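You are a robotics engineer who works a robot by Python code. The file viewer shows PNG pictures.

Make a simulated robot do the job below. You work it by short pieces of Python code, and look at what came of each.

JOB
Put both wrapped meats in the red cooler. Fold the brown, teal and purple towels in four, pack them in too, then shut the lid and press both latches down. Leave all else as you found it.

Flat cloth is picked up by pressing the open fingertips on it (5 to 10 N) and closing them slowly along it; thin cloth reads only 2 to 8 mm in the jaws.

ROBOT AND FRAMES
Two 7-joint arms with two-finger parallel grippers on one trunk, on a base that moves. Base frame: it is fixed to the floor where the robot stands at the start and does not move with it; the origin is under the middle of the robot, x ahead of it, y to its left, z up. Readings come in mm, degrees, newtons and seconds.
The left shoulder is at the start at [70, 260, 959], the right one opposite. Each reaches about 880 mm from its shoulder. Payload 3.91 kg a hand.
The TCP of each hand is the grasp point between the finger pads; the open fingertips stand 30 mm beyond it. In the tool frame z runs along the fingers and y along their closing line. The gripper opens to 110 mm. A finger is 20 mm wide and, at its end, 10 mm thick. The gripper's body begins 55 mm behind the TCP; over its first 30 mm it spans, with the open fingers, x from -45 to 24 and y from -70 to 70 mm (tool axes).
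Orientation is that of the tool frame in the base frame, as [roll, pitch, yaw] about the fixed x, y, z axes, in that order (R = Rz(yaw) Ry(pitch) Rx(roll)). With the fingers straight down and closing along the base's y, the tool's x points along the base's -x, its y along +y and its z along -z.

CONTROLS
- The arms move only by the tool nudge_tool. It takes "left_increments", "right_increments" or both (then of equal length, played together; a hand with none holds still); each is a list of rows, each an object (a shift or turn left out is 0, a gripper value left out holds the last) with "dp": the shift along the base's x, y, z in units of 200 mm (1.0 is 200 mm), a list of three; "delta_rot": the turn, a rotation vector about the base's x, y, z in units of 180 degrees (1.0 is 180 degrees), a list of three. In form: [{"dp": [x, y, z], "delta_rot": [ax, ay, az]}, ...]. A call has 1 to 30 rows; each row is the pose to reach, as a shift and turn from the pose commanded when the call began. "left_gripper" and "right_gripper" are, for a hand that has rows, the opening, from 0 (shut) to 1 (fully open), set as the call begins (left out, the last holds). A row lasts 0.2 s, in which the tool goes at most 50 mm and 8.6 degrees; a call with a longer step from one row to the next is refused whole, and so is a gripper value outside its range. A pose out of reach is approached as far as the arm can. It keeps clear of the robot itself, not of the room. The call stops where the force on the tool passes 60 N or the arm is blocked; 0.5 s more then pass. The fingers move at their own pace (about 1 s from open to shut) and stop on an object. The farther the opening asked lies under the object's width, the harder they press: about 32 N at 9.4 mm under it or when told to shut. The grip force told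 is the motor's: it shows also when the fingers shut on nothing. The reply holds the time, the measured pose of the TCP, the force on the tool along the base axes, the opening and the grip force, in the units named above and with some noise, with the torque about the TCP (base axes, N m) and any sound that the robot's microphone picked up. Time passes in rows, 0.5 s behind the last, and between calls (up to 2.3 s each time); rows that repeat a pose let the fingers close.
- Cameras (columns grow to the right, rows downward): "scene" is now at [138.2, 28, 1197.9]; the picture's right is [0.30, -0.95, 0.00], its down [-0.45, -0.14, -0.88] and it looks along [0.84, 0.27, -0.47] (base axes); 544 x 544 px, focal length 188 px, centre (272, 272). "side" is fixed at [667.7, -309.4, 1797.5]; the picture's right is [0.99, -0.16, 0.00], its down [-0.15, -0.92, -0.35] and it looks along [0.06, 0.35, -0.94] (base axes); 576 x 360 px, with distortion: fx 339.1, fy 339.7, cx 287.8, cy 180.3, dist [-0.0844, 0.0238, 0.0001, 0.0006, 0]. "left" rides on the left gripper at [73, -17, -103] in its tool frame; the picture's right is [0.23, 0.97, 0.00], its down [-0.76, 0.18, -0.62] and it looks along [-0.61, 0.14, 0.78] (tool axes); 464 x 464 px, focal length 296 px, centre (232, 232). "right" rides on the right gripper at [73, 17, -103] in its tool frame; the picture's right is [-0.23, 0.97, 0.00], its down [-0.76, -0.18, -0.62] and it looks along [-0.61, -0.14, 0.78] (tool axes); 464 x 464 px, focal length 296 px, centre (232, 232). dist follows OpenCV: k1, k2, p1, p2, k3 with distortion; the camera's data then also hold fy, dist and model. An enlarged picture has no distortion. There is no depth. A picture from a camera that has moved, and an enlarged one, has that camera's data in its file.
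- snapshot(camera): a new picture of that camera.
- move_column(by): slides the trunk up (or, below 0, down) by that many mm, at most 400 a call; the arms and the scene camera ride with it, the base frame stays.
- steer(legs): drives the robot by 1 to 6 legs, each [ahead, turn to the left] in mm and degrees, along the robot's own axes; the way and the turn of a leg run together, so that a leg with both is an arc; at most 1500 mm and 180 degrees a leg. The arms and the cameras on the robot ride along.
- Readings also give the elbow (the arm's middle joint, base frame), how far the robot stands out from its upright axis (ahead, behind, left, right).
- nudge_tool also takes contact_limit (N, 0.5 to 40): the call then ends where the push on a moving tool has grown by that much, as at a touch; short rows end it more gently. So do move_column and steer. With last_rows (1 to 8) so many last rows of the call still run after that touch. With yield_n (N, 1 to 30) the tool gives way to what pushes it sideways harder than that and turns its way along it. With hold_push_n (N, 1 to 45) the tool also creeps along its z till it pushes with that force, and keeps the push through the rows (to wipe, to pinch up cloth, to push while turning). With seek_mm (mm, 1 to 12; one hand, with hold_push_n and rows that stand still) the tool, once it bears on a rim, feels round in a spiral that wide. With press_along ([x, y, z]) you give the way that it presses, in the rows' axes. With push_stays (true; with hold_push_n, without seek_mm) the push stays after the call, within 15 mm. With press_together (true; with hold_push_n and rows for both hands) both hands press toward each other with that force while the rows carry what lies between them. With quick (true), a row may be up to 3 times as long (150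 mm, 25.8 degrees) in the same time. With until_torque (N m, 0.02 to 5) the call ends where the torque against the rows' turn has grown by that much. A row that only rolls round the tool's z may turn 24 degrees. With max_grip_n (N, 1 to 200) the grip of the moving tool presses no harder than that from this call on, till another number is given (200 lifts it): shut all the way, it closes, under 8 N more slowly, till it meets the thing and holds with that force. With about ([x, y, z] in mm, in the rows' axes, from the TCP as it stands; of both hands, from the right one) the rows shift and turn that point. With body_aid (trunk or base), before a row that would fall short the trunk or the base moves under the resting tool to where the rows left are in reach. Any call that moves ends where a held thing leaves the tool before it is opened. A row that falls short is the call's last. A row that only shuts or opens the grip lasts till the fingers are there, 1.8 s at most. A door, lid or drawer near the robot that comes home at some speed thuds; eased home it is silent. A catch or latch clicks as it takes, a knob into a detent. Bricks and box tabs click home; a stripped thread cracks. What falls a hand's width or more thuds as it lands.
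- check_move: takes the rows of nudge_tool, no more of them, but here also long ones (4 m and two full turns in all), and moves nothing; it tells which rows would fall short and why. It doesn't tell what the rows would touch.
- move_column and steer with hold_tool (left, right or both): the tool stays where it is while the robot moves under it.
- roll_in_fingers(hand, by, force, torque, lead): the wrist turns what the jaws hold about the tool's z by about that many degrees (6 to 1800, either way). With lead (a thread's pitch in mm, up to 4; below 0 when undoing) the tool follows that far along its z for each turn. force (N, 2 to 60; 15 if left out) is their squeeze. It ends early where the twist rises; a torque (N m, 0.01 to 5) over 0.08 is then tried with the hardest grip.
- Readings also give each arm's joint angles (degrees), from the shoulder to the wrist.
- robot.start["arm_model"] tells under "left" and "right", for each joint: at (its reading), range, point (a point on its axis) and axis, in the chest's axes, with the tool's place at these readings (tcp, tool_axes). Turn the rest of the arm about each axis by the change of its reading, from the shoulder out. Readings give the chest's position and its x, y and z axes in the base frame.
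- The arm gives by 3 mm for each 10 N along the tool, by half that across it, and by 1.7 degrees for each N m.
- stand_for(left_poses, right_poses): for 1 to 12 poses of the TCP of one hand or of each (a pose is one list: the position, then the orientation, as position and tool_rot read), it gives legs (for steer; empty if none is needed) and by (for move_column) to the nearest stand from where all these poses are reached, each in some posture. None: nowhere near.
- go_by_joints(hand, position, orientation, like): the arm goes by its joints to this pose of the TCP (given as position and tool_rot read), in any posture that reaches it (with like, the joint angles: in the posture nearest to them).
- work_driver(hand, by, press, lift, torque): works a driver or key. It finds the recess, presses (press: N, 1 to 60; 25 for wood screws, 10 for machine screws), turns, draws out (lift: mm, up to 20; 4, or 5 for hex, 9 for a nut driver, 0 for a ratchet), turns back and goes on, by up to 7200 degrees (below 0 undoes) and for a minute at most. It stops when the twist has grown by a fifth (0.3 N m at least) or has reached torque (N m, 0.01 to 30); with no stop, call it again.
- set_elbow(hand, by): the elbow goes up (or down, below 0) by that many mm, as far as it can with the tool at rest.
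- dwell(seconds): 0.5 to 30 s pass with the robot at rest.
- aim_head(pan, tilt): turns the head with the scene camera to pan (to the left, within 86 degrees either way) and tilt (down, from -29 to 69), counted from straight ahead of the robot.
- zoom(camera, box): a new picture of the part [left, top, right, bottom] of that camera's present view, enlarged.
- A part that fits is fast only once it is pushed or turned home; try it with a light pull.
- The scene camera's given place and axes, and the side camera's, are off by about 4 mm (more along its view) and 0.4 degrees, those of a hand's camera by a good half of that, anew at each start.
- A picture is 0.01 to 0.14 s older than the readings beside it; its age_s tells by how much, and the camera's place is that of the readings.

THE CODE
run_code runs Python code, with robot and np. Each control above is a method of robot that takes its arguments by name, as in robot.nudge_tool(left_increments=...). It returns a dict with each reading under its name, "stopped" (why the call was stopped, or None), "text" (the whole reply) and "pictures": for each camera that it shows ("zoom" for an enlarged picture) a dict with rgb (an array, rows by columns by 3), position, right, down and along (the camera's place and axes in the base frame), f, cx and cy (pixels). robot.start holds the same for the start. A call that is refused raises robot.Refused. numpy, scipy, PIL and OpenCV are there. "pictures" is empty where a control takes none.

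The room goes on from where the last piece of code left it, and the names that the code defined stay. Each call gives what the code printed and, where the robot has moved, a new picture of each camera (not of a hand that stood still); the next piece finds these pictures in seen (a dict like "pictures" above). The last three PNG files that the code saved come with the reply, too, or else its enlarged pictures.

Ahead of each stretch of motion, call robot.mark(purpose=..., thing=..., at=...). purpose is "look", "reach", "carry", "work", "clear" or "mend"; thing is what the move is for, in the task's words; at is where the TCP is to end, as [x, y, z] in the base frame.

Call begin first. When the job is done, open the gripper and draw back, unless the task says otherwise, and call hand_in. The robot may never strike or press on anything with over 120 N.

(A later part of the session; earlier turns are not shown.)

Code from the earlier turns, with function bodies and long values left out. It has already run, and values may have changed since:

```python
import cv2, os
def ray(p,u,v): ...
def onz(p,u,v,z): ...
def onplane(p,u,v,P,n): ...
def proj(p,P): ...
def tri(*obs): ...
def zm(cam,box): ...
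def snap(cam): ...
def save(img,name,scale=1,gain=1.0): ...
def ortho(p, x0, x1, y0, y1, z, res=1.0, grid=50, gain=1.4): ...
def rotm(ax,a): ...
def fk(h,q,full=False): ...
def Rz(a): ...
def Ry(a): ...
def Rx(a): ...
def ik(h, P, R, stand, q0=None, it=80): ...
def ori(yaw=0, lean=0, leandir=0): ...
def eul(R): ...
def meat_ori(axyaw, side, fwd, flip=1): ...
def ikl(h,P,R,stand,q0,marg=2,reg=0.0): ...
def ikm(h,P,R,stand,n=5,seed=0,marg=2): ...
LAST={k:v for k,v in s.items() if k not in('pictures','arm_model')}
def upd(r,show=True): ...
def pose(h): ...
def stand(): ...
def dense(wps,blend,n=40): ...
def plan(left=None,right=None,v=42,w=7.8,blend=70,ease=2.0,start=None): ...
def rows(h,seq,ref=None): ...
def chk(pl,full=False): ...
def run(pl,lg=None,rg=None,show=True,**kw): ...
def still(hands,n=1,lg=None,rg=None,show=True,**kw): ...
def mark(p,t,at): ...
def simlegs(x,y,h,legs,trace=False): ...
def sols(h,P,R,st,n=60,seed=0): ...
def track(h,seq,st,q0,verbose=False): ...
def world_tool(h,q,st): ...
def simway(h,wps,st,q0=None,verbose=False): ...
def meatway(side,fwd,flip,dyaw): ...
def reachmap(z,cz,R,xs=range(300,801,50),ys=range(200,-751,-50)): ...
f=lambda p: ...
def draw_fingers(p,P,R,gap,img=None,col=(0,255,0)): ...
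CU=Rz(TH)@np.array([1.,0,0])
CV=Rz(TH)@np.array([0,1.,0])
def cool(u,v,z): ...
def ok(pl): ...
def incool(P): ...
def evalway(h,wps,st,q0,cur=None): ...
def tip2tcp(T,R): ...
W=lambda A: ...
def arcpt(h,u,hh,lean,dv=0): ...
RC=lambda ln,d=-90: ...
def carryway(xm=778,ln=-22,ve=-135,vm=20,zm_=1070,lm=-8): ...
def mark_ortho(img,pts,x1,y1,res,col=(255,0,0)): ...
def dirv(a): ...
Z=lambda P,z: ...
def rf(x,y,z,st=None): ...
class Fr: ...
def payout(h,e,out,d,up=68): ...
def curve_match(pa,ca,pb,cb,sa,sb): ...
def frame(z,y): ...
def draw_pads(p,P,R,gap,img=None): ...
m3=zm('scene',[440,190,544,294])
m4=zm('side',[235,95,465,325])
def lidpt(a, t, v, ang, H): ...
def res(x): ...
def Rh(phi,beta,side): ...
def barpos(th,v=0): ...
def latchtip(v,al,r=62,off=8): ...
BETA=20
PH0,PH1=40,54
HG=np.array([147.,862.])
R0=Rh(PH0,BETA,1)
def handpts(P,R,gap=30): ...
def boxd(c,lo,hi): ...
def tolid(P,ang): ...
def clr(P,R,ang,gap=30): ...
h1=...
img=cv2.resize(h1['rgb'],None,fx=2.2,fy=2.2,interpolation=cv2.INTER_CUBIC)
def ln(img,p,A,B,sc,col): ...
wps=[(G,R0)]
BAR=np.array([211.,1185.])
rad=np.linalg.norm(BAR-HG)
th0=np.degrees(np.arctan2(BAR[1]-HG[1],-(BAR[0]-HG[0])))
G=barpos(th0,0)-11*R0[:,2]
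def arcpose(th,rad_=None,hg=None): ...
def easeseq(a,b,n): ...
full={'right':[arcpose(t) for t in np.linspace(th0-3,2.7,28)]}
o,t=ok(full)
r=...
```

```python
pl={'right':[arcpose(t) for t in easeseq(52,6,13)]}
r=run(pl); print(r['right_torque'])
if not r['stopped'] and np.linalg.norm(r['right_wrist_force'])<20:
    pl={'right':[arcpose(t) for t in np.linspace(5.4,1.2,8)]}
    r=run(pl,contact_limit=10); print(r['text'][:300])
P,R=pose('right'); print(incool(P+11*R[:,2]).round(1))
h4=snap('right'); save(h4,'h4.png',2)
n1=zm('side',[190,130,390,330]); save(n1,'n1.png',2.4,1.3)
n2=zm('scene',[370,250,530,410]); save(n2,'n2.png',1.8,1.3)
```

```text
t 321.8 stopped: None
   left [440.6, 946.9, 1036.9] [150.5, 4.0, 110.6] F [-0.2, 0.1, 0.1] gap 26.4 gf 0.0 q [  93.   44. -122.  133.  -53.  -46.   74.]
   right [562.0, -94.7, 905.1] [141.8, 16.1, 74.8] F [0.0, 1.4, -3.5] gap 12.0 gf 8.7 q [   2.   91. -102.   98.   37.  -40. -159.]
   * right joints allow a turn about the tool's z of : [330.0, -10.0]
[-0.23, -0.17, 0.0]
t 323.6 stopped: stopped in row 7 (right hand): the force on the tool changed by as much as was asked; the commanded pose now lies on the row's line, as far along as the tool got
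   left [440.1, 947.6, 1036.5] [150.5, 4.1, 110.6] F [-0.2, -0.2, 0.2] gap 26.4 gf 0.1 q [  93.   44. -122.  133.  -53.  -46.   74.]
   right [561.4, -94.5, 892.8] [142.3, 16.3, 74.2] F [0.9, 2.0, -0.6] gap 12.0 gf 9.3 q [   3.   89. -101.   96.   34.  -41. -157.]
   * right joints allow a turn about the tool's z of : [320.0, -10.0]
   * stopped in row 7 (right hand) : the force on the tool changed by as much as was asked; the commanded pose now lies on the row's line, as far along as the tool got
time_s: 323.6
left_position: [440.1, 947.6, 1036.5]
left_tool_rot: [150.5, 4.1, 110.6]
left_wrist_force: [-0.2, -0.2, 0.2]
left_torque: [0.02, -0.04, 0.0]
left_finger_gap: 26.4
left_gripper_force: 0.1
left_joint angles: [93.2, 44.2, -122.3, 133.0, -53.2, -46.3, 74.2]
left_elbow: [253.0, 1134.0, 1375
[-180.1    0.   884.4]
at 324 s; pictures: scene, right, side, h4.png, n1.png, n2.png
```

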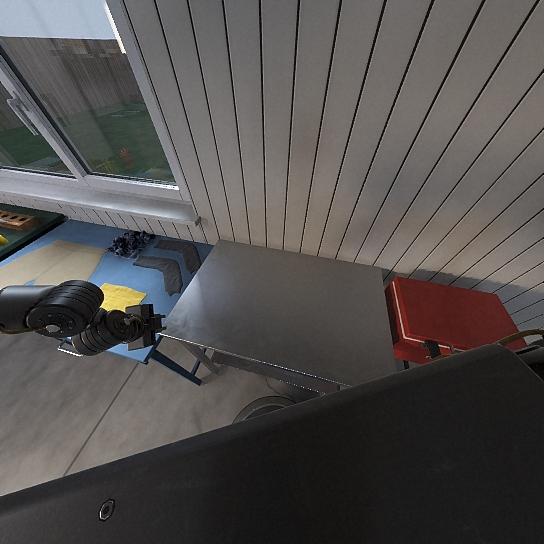

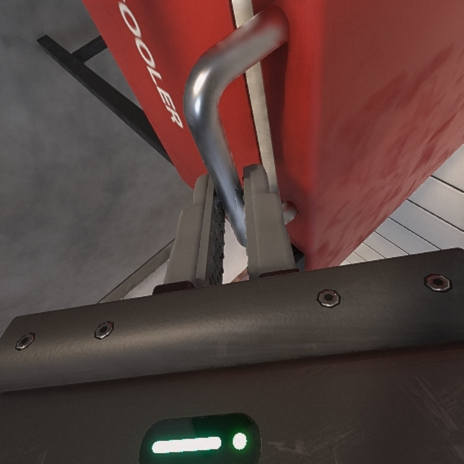

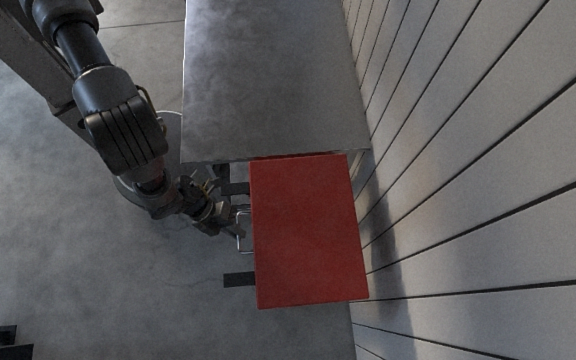

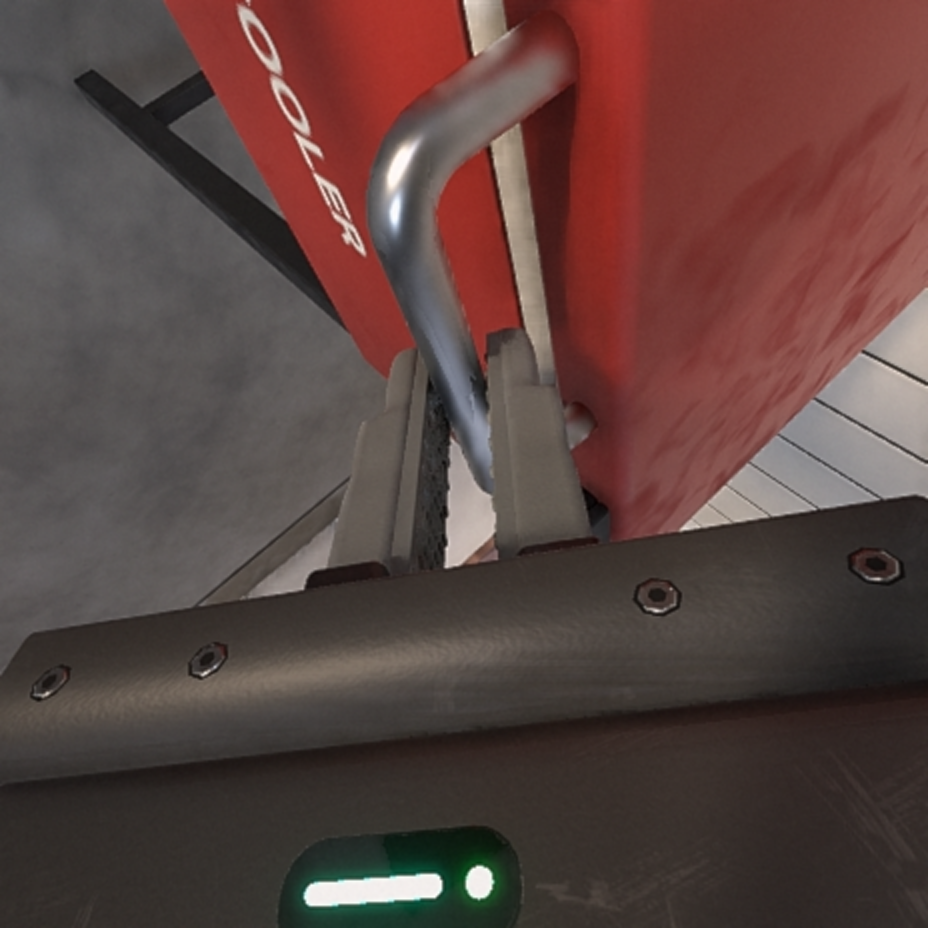

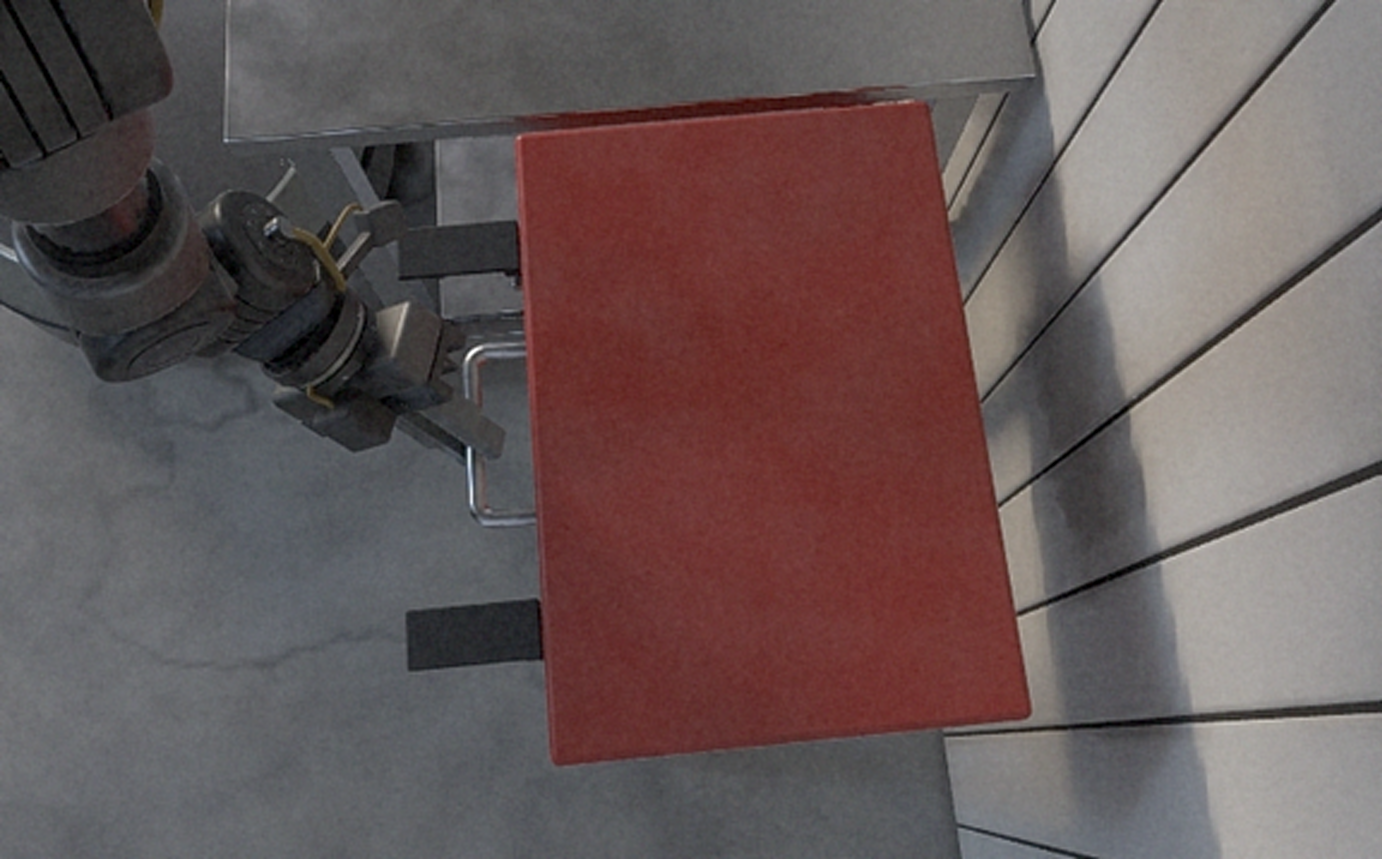

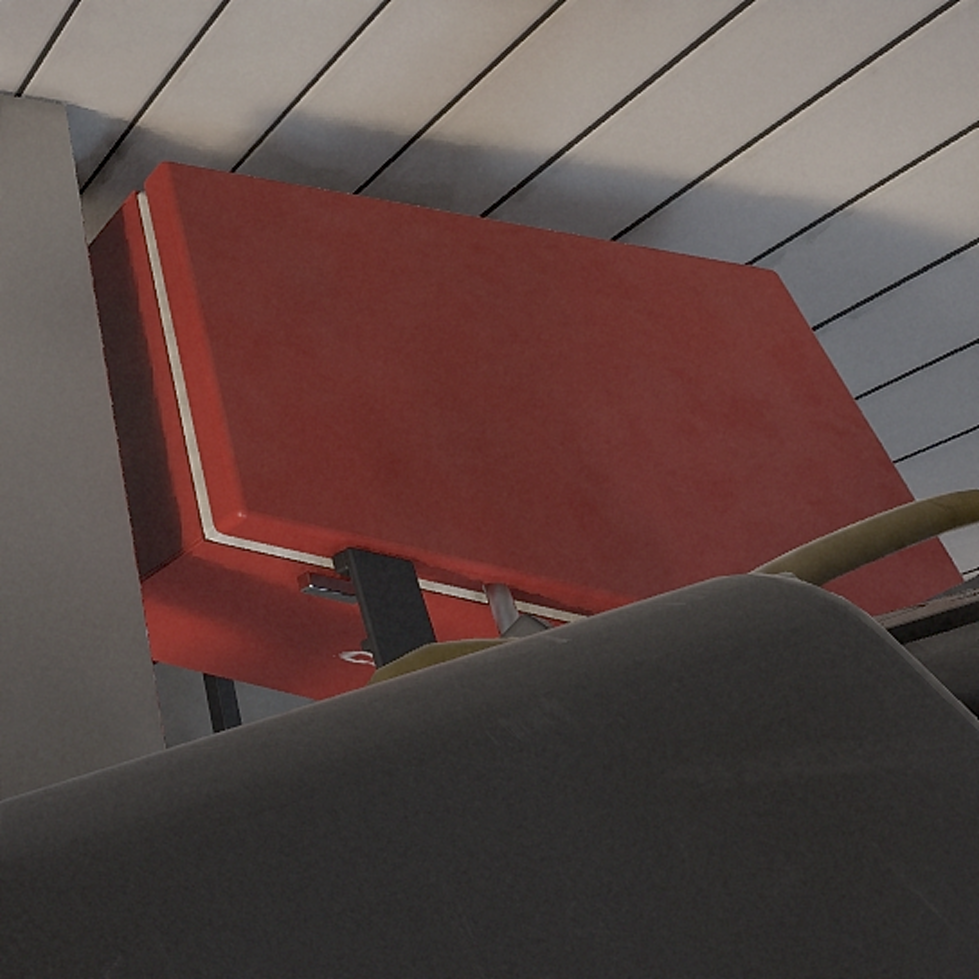

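```python
for nm,a,b in [('lb_out',(517,221),(350,548)),('lb_in',(519,270),(414,561)),('lidFL',(520,138),(242,514)),('lidBL',(926,105),(172,163)),('lidBR',(1029,712),(773,270))]:
    X,rs=tri((n1,a[0]/2.4,a[1]/2.4),(n2,b[0]/1.8,b[1]/1.8)); print(nm,incool(X).round(1),rs)
for nm,a in [('Lb1',(517,221)),('Lb2',(519,270)),('Lt1',(398,229)),('Lt2',(399,279)),('Rb1',(539,600)),('Rb2',(541,658)),('Rt1',(406,611)),('Rt2',(409,671)),('bar1',(470,365)),('bar2',(476,505))]:
    print(nm,incool(onz(n1,a[0]/2.4,a[1]/2.4,888 if nm[0]!='b' else 879)).round(1))
n3=zm('scene',[405,325,465,385]); save(n3,'n3.png',1.8,1.5)
n4=zm('side',[205,170,275,215]); save(n4,'n4.png',2,1.5)
```

```text
lb_out [-143.   144.8  891.1] [3.3, 3.3]
lb_in [-143.   109.9  891.7] [3.9, 3.9]
lidFL [-137.6  204.9  893.2] [3.2, 3.2]
lidBL [143.6 202.1 896.8] [3.1, 3.1]
lidBR [ 145.3 -196.4  895.2] [4.6, 4.6]
Lb1 [-146.1  144.2  888. ]
Lb2 [-146.6  109.1  888. ]
Lt1 [-226.5  146.   888. ]
Lt2 [-226.7  110.3  888. ]
Rb1 [-145.8 -106.1  888. ]
Rb2 [-146.6 -140.3  888. ]
Rt1 [-227.5 -105.   888. ]
Rt2 [-226.6 -140.4  888. ]
bar1 [-183.1   49.3  879. ]
bar2 [-183.1  -42.7  879. ]
at 324 s; pictures: n3.png, n4.png
```

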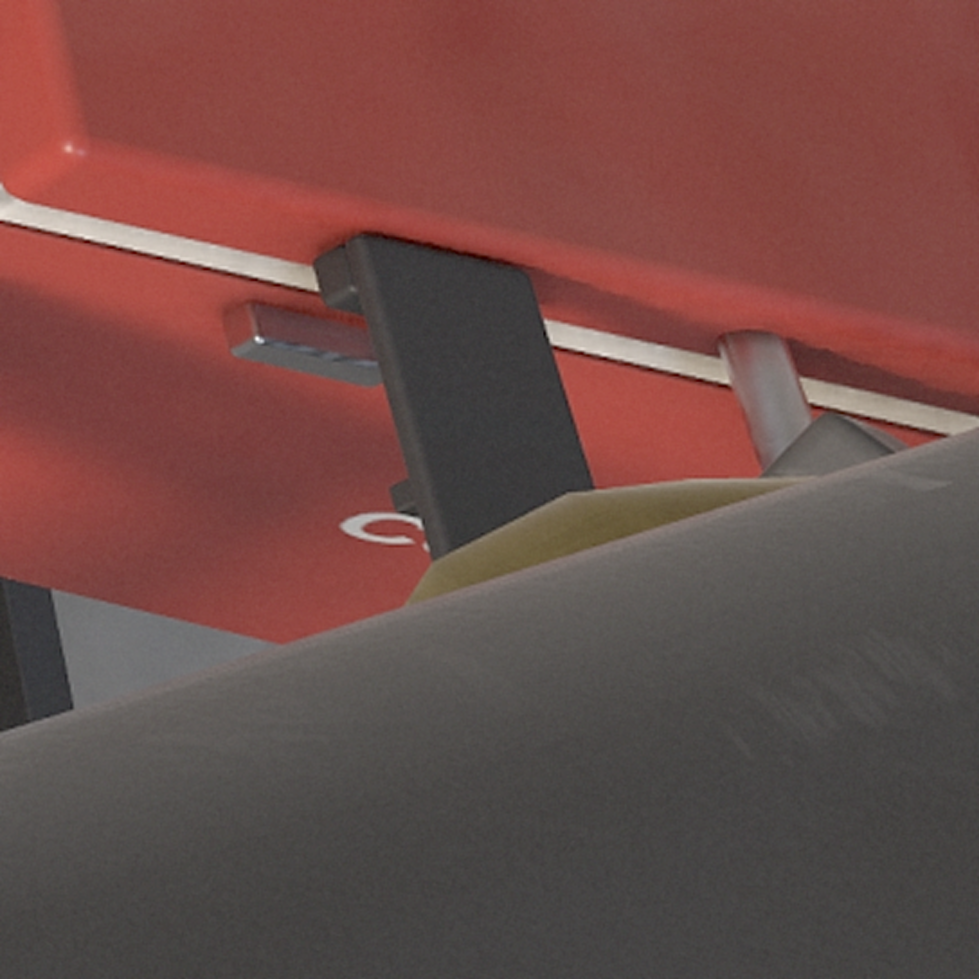

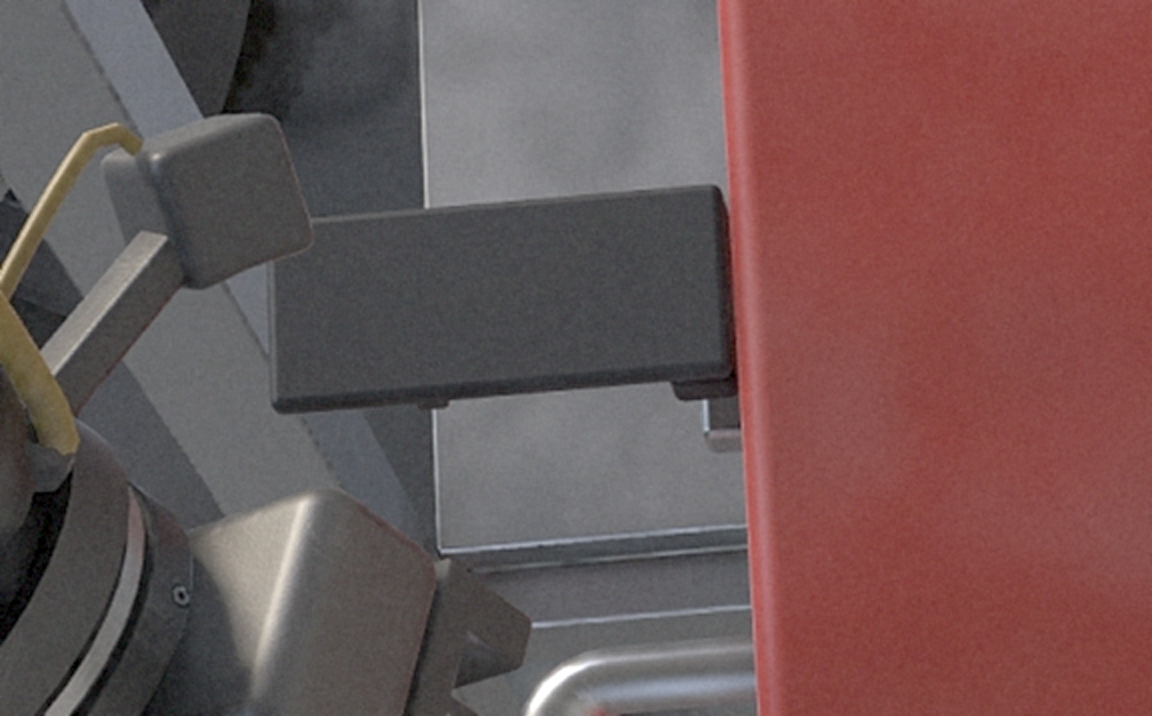

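```python
LH=np.array([-150.,874.])
def lpose(v,al,r=60,off=25,phi=None,beta=12):
    phi=54-6*np.clip(al,0,90)/90 if phi is None else phi
    R=Rh(phi,beta,1); return tip2tcp(latchtip(v-4,al,r,off),R),R
def hp2(P,R):
    L=[(x,y,z) for x in(-45,24) for y in(-70,0,70) for z in(-55,-85)]+[(x,y,z) for x in(58,98) for y in(0,35) for z in(-88,-122)]
    return np.array([incool(P+R@np.array(l,float)) for l in L])
def clr2(P,R):
    c=hp2(P,R)
    return [int(boxd(c,*b)) for b in (((-146,-203,660),(146,203,896)),((-190,-60,872),(-146,62,886)),((-228,108,872),(-146,146,891)),((-360,243,800),(260,900,846)))]
P,R=pose('right'); OUT=P-32*R[:,2]
HOV=lpose(-123,-10); MID=(cool(-222,-50,950),Rh(54,16,1))
wps=[(OUT,R),MID,HOV]+[lpose(-123,a) for a in (10,30,50,70,85,100)]
print(ok(plan(right=wps,v=30,blend=10)))
print([clr2(*w) for w in wps])
print([clr2(*lpose(127,a)) for a in (-10,30,60,100)])
print(evalway('right',wps+[(cool(-235,-110,880),Rh(54,12,1)),(cool(-240,0,950),Rh(56,12,1))]+[lpose(127,a) for a in (-10,10,30,50,70,85,100)],stand(),np.array(LAST['right_joint angles'])))
```

```text
(True, 'every row is in reach')
[[99, 76, 65, 152], [137, 117, 116, 230], [126, 108, 152, 286], [112, 98, 142, 276], [96, 87, 132, 266], [77, 69, 124, 259], [57, 51, 118, 254], [42, 36, 115, 251], [26, 22, 110, 249]]
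[[126, 124, 86, 116], [96, 102, 53, 87], [67, 75, 30, 61], [26, 50, 11, 35]]
([0, 0, 0, 0, 0, 0, 0, 0, 0, 0, 0, 14, 20, 23, 10, 1, 0, 0], array([  30.4,   71. , -138.1,   96.8,   58.7,  -52.5, -166.2]))
at 324 s; pictures: scene, side
```

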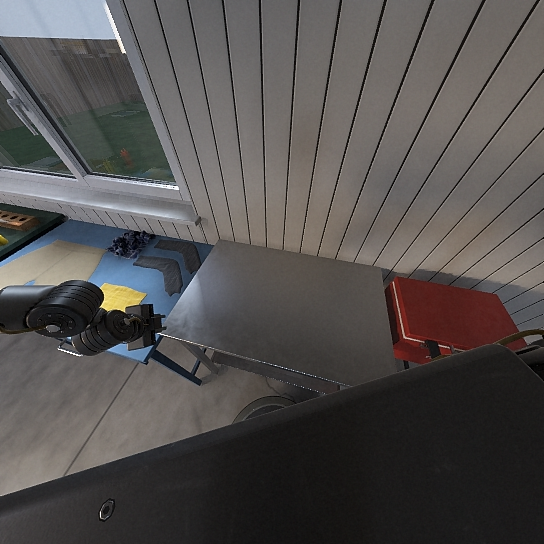

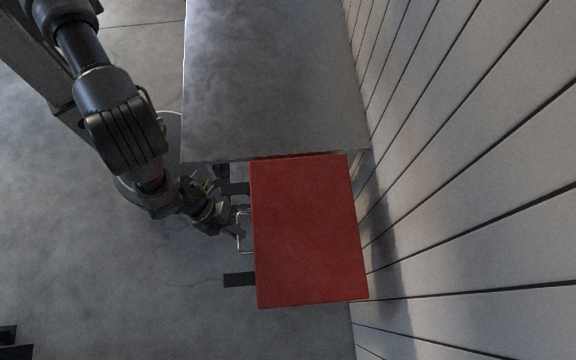

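```python
P,R=pose('right'); OUT=P-36*R[:,2]
mark('clear','the cooler lid handle',OUT)
r=run({'right':[(P,R),(P,R),(P-8*R[:,2],R),(P-21*R[:,2],R),(OUT,R)]},rg=23,max_grip_n=200)
if not r['stopped']:
    mark('reach','the far latch',HOV[0])
    r=run(plan(right=[MID,HOV],v=32,blend=40,ease=1.5),rg=0)
    h5=snap('right'); img=draw_fingers(h5,*lpose(-123,0),0); save(img,'h5.png',2)
    n5=zm('side',[200,230,300,310]); save(n5,'n5.png',2,1.4)
```

```text
t 325.5 stopped: None
   left [440.2, 947.3, 1036.8] [150.5, 4.1, 110.6] F [-0.2, -0.2, 0.0] gap 26.4 gf 0.1 q [  93.   44. -122.  133.  -53.  -46.   74.]
   right [540.1, -80.0, 919.8] [142.6, 16.0, 73.9] F [-1.3, 1.4, -0.1] gap 23.2 gf 0.0 q [   0.   92. -103.  104.   41.  -43. -162.]
   * right joints allow a turn about the tool's z of : [330.0, -10.0]
t 327.3 stopped: None
   left [440.1, 947.3, 1036.8] [150.5, 4.1, 110.6] F [-0.2, -0.1, 0.1] gap 26.4 gf 0.0 q [  93.   44. -122.  133.  -53.  -46.   74.]
   right [518.0, -216.4, 932.3] [143.4, 9.8, 79.4] F [-1.3, 1.3, 0.1] gap 0.0 gf 24.3 q [ -11.   87. -114.   70.   55.  -19. -138.]
   * right joints allow a turn about the tool's z of : [310.0, -30.0]
at 327 s; pictures: scene, right, side, h5.png, n5.png
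```

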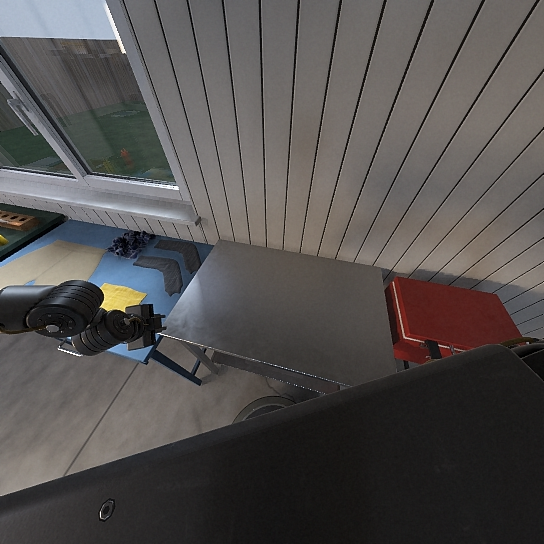

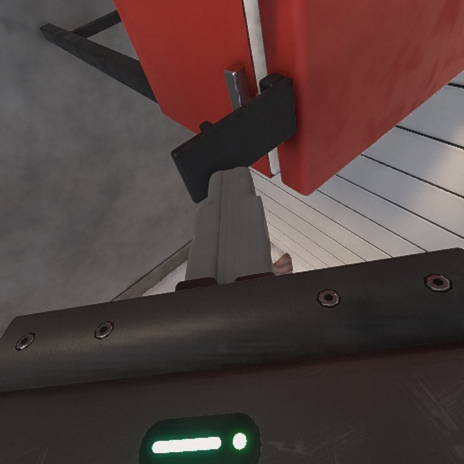

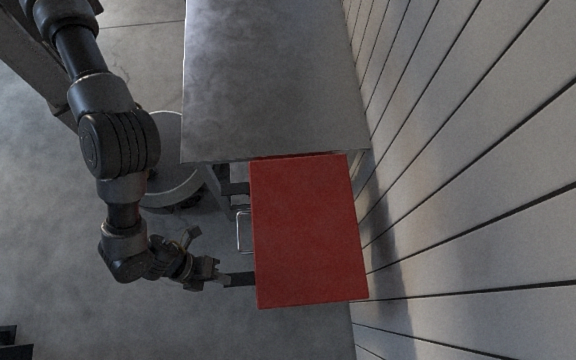

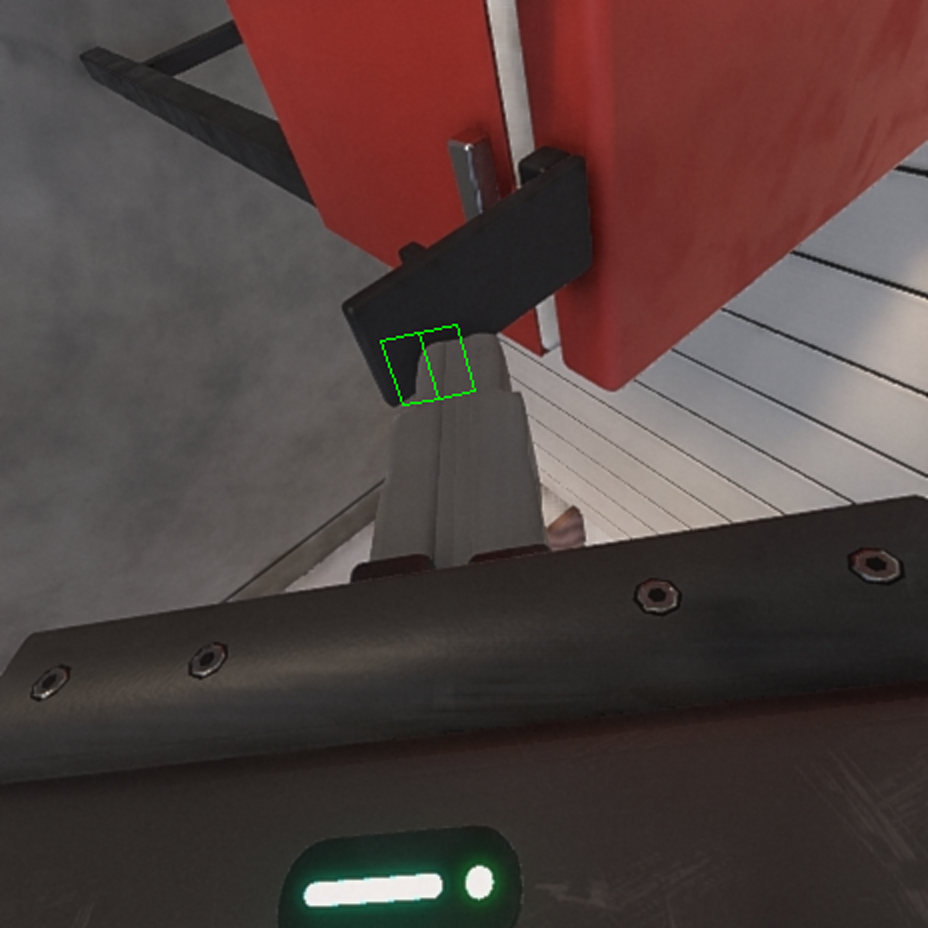

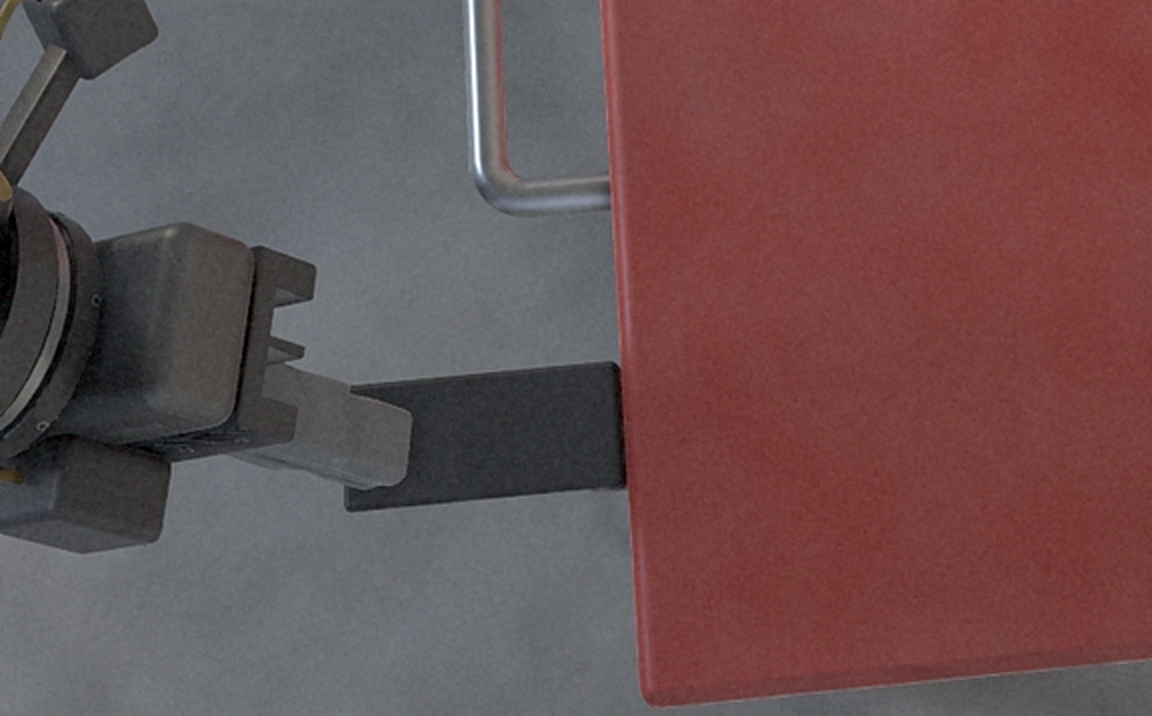

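```python
def lp(v,al,**k): return lpose(v,al,r=57+9*np.clip((al-30)/60,0,1),**k)
pl={'right':[lp(-123,a) for a in np.linspace(-6,98,27)]}
mark('work','the far latch',pl['right'][-1][0])
r=run(pl,contact_limit=15)
P,R=pose('right'); print(incool(P+30*R[:,2]).round(1))
h6=snap('right'); save(h6,'h6.png',2)
n6=zm('side',[200,230,300,310]); save(n6,'n6.png',2,1.4)
```

```text
t 333.2 stopped: None
   left [439.6, 948.0, 1036.7] [150.4, 4.1, 110.6] F [-0.2, 0.0, 0.1] gap 26.4 gf 0.2 q [  93.   44. -122.  133.  -53.  -46.   74.]
   right [552.5, -219.1, 829.2] [137.3, 8.8, 78.5] F [-5.5, 3.0, 3.8] gap 0.0 gf 24.4 q [ -13.   67. -109.   38.   49.  -19. -124.]
   * right joints allow a turn about the tool's z of : [360.0, -60.0]
[-167.6 -127.2  807.4]
at 333 s; pictures: scene, right, side, h6.png, n6.png
```

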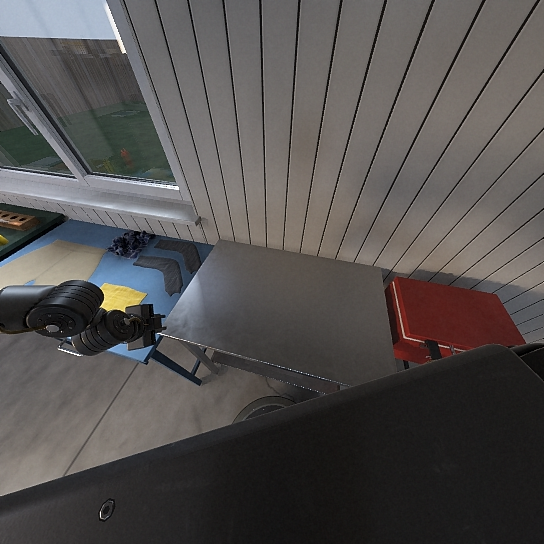

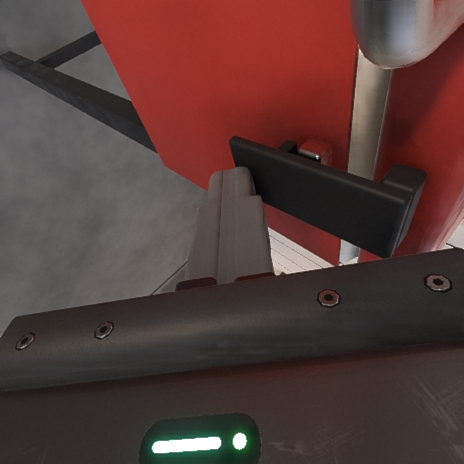

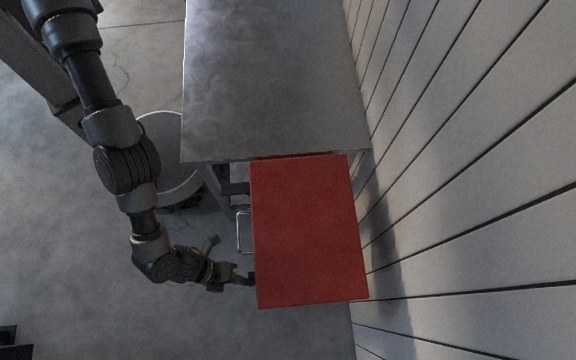

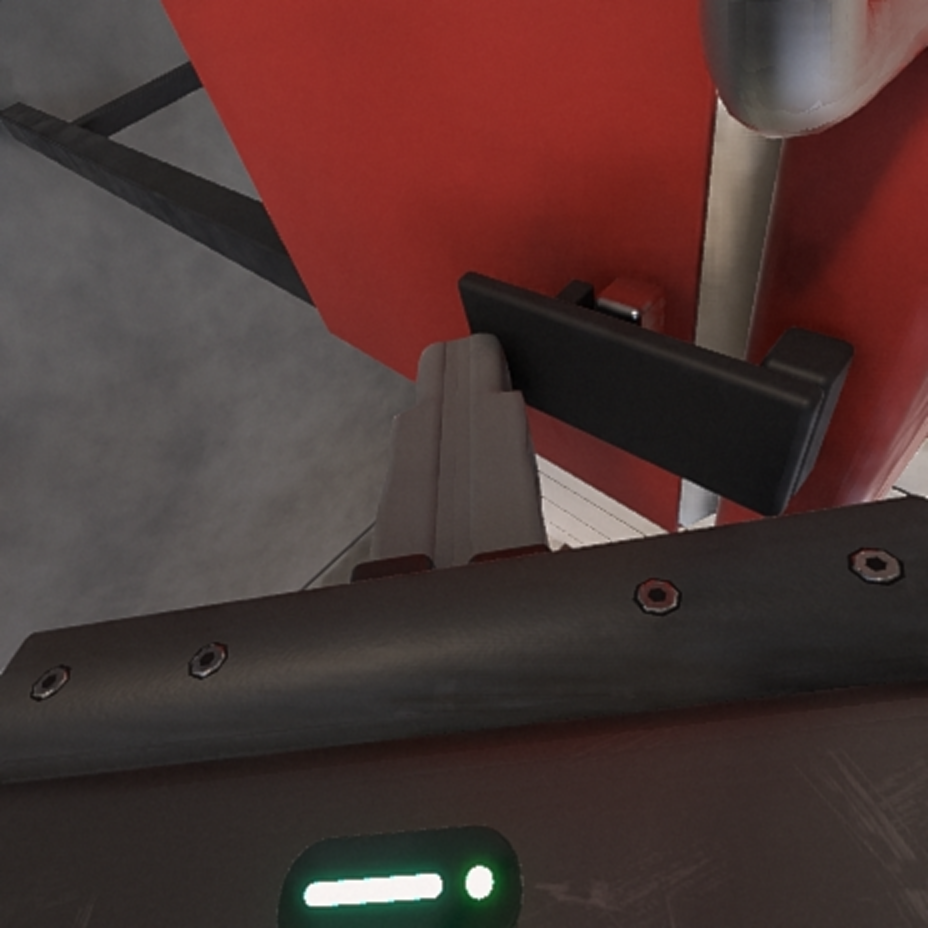

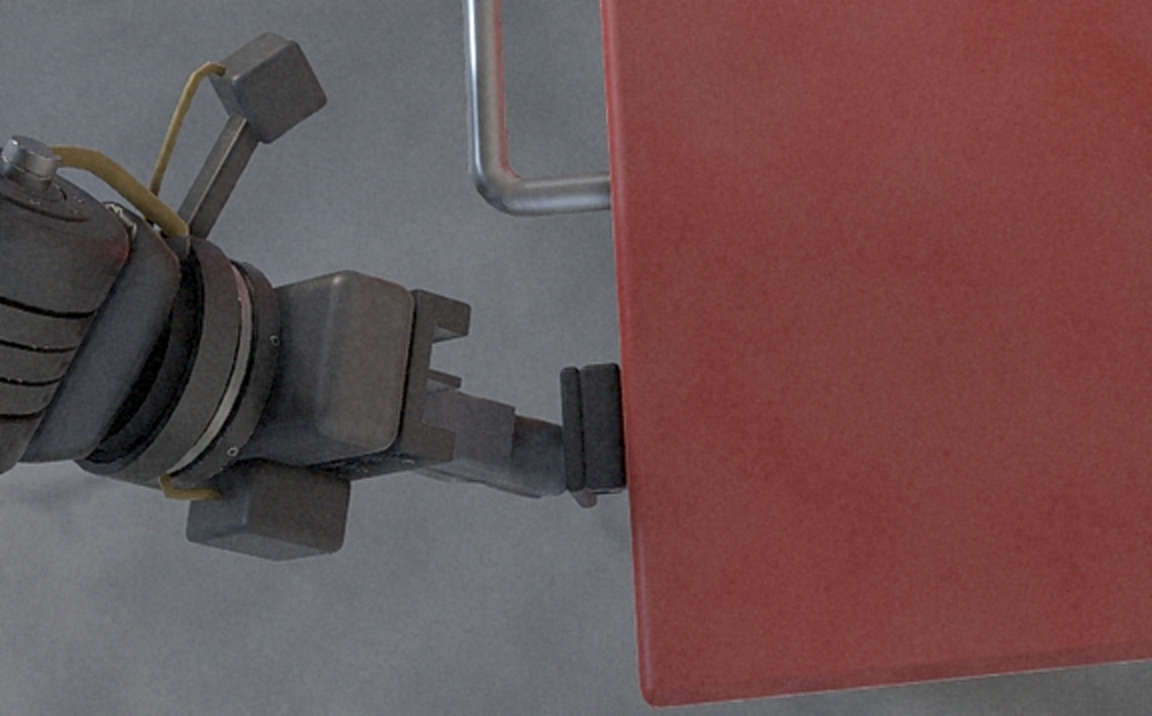

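```python
print([l for l in r['text'].split('\n') if not l.startswith('left')])
P,R=pose('right')
pl={'right':[(P+CU*d_,R) for d_ in np.arange(2.5,11,1.2)]}
mark('work','the far latch',pl['right'][-1][0])
r=run(pl,contact_limit=18)
print([l for l in r['text'].split('\n') if 'sound' in l.lower() or 'click' in l.lower() or 'heard' in l.lower()])
P,R=pose('right'); print(incool(P+30*R[:,2]).round(1))
h7=snap('right'); save(h7,'h7.png',2)
n7=zm('side',[200,230,300,310]); save(n7,'n7.png',2,1.4)
```

```text
['time_s: 333.2', 'right_position: [552.5, -219.1, 829.2]', 'right_tool_rot: [137.3, 8.8, 78.5]', 'right_wrist_force: [-5.5, 3.0, 3.8]', 'right_torque: [-0.11, -0.21, -0.02]', 'right_finger_gap: 0.0', 'right_gripper_force: 24.4', 'right_joint angles: [-12.7, 66.6, -109.2, 37.8, 48.6, -18.6, -124.4]', 'right_elbow: [407.0, -8.0, 1205.0]', "right joints allow a turn about the tool's z of: [360.0, -60.0]", 'trunk travel left (down, up): [-886.0, 54.0]', 'robot x, y, heading: [139.5, 522.7, 24.8]', 'stands out: [490.0, 280.0, 580.0, 870.0]', 'chest position: [137.7, 525.0, 1375.4]', 'chest axes: [[0.9077, 0.4195, 0.0002], [-0.4195, 0.9077, -0.0008], [-0.0005, 0.0006, 1.0]]', 'head pan, tilt: [-14.1, 50.0]']
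t 335.0 stopped: None
   left [438.7, 947.9, 1037.0] [150.4, 4.2, 110.5] F [-0.2, -0.1, 0.0] gap 26.4 gf 0.1 q [  93.   44. -122.  133.  -53.  -46.   74.]
   right [557.5, -219.4, 828.6] [137.7, 8.8, 78.5] F [-13.1, 2.7, 4.4] gap 0.0 gf 24.1 q [ -12.   67. -109.   37.   48.  -17. -124.]
   * right joints allow a turn about the tool's z of : [360.0, -60.0]
   * heard : click
['heard: click']
[-162.7 -127.2  806.7]
at 335 s; pictures: scene, right, side, h7.png, n7.png
```

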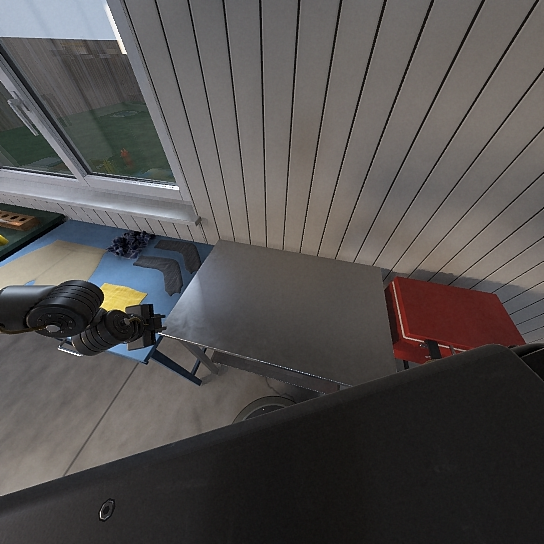

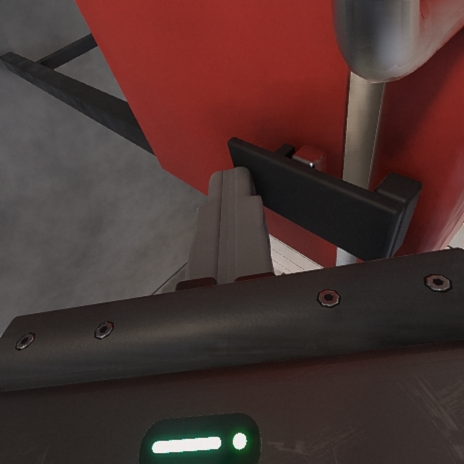

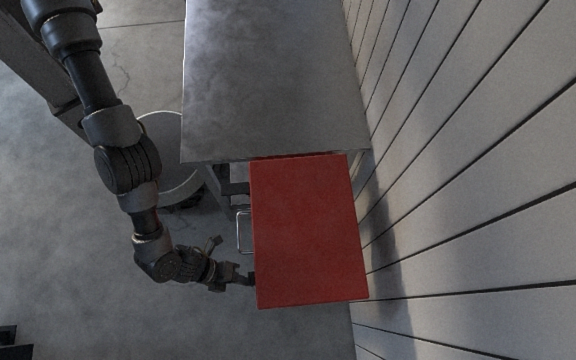

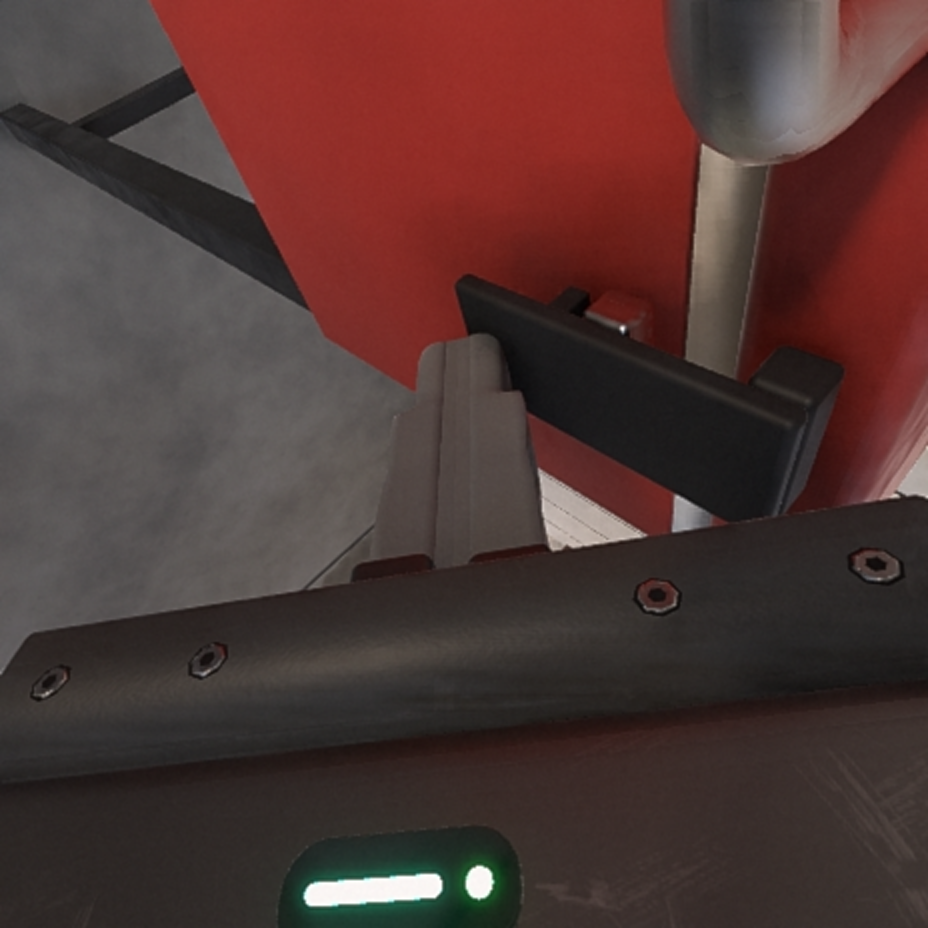

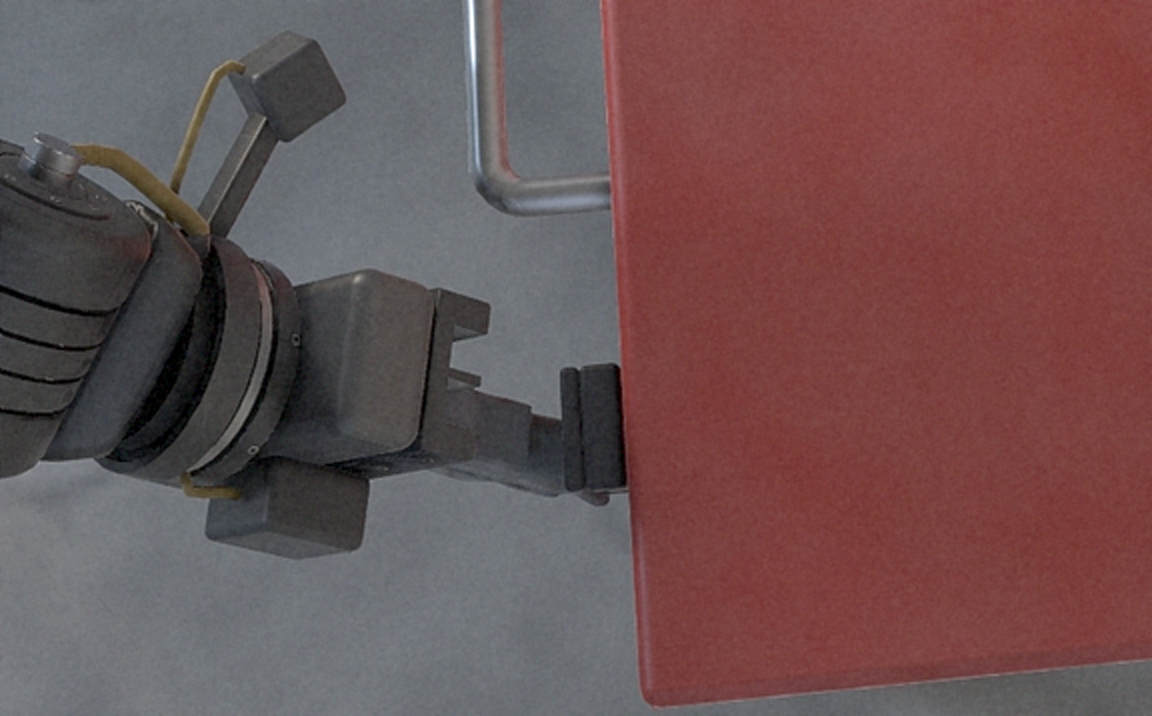

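```python
def lq(al,p0=66,p1=52): return lp(127,al,phi=p0+(p1-p0)*np.clip((al-25)/65,0,1))
P,R=pose('right')
best=None
for p0,p1 in ((60,50),(66,52),(72,55)):
    Hq=lq(-10,p0,p1); Rm=Rh((48+p0)/2,12,1)
    way=[(P-CU*48+[0,0,18],R),(cool(-238,-30,940),Rm),(Hq[0]-CV*45+[0,0,12],Hq[1]),Hq]
    arc=[lq(a,p0,p1) for a in (10,30,50,70,85,104)]
    e,q=evalway('right',way+arc,stand(),np.array(LAST['right_joint angles']))
    o,t=ok(plan(right=way+arc,v=30,blend=10)); print(p0,p1,e,q.round(),o,t[:200])
    if o and max(e)<=1 and best is None: best=(p0,p1,way,arc)
if best:
    p0,p1,way,arc=best
    pl=plan(right=way,v=38,blend=45,ease=1.5)
    print([clr2(*w) for w in pl['right']]); print([clr2(*w) for w in arc])
    print([incool(p+30*r_[:,2]).round().tolist() for p,r_ in pl['right']])
```

```text
60 50 [0, 0, 0, 0, 1, 1, 0, 0, 0, 0] [  30.   73. -134.   96.   50.  -51. -163.] True every row is in reach
66 52 [0, 0, 0, 0, 0, 0, 0, 0, 0, 0] [  10.   76. -104.   98.   42.  -47. -168.] True every row is in reach
72 55 [0, 0, 0, 0, 0, 0, 0, 0, 0, 0] [   1.   78.  -89.   99.   33.  -45. -167.] True every row is in reach
[[39, 33, 115, 251], [71, 55, 113, 248], [90, 76, 104, 234], [108, 92, 99, 223], [126, 108, 104, 214], [135, 116, 110, 201], [135, 117, 108, 184], [132, 118, 98, 170], [128, 126, 94, 156], [123, 122, 89, 133], [120, 122, 88, 123]]
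[[104, 111, 71, 109], [87, 98, 52, 94], [70, 82, 34, 77], [51, 63, 22, 53], [35, 53, 15, 38], [15, 44, 11, 30]]
[[-179.0, -127.0, 813.0], [-205.0, -119.0, 831.0], [-214.0, -97.0, 855.0], [-217.0, -73.0, 879.0], [-218.0, -47.0, 901.0], [-217.0, -16.0, 914.0], [-212.0, 17.0, 918.0], [-206.0, 51.0, 919.0], [-203.0, 85.0, 917.0], [-202.0, 111.0, 912.0], [-202.0, 123.0, 909.0]]
at 335 s; pictures: scene, side
```

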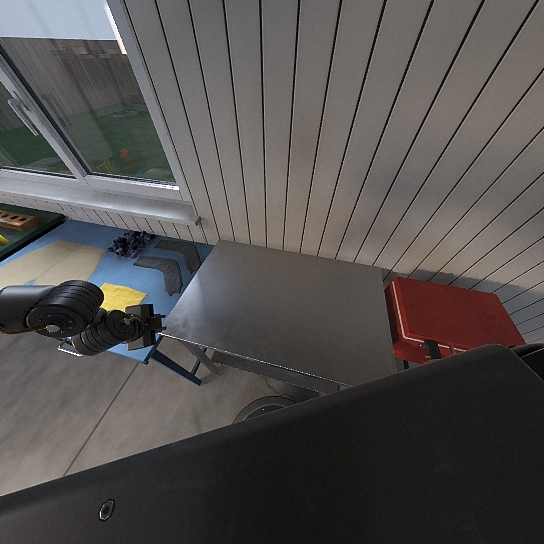

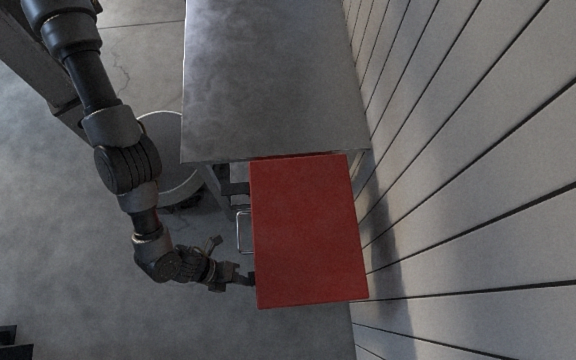

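```python
p0,p1=63,48
P,R=pose('right'); Hq=lq(-10,p0,p1); Rm=Rh(55,12,1)
way=[(P-CU*50+[0,0,18],R),(cool(-242,-35,944),Rm),(Hq[0]-CV*45+[0,0,12],Hq[1]),Hq]
pl=plan(right=way,v=38,blend=45,ease=1.5)
arc=[lq(a,p0,p1) for a in np.linspace(-6,96,24)]
E=arc[-1]; arc+=[(E[0]+CU*d_,E[1]) for d_ in (3,5.5,7.5,9,10,10.5)]
o,t=ok({'right':pl['right']+arc}); print(o,t[:200],incool(arc[-1][0]+30*arc[-1][1][:,2]).round(1),clr2(*arc[-1]))
if o:
    mark('reach','the near latch',Hq[0])
    r=run(pl)
    h8=snap('right')
    o,t=ok({'right':arc}); print(o,t[:200])
    if o and not r['stopped'] and np.linalg.norm(pose('right')[0]-Hq[0])<4:
        mark('work','the near latch',arc[-1][0])
        r=run({'right':arc},contact_limit=22)
        P,R=pose('right'); print(incool(P+30*R[:,2]).round(1))
        h9=snap('right'); save(h9,'h9.png',2)
    n8=zm('side',[190,130,390,330]); save(n8,'n8.png',2.4,1.3)
```

```text
True every row is in reach [-157.5  123.   805.7] [18, 45, 11, 30]
t 337.9 stopped: None
   left [440.2, 947.4, 1036.8] [150.5, 4.1, 110.6] F [0.0, -0.1, 0.1] gap 26.4 gf 0.0 q [  93.   44. -122.  133.  -53.  -46.   74.]
   right [548.6, 32.2, 933.5] [151.9, 10.7, 80.6] F [-1.1, 0.9, 0.2] gap 0.0 gf 24.3 q [   6.   96.  -94.  121.   22.  -46. -163.]
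   * right joints allow a turn about the tool's z of : [330.0, -10.0]
True every row is in reach
at 338 s; pictures: scene, right, side, n8.png
```

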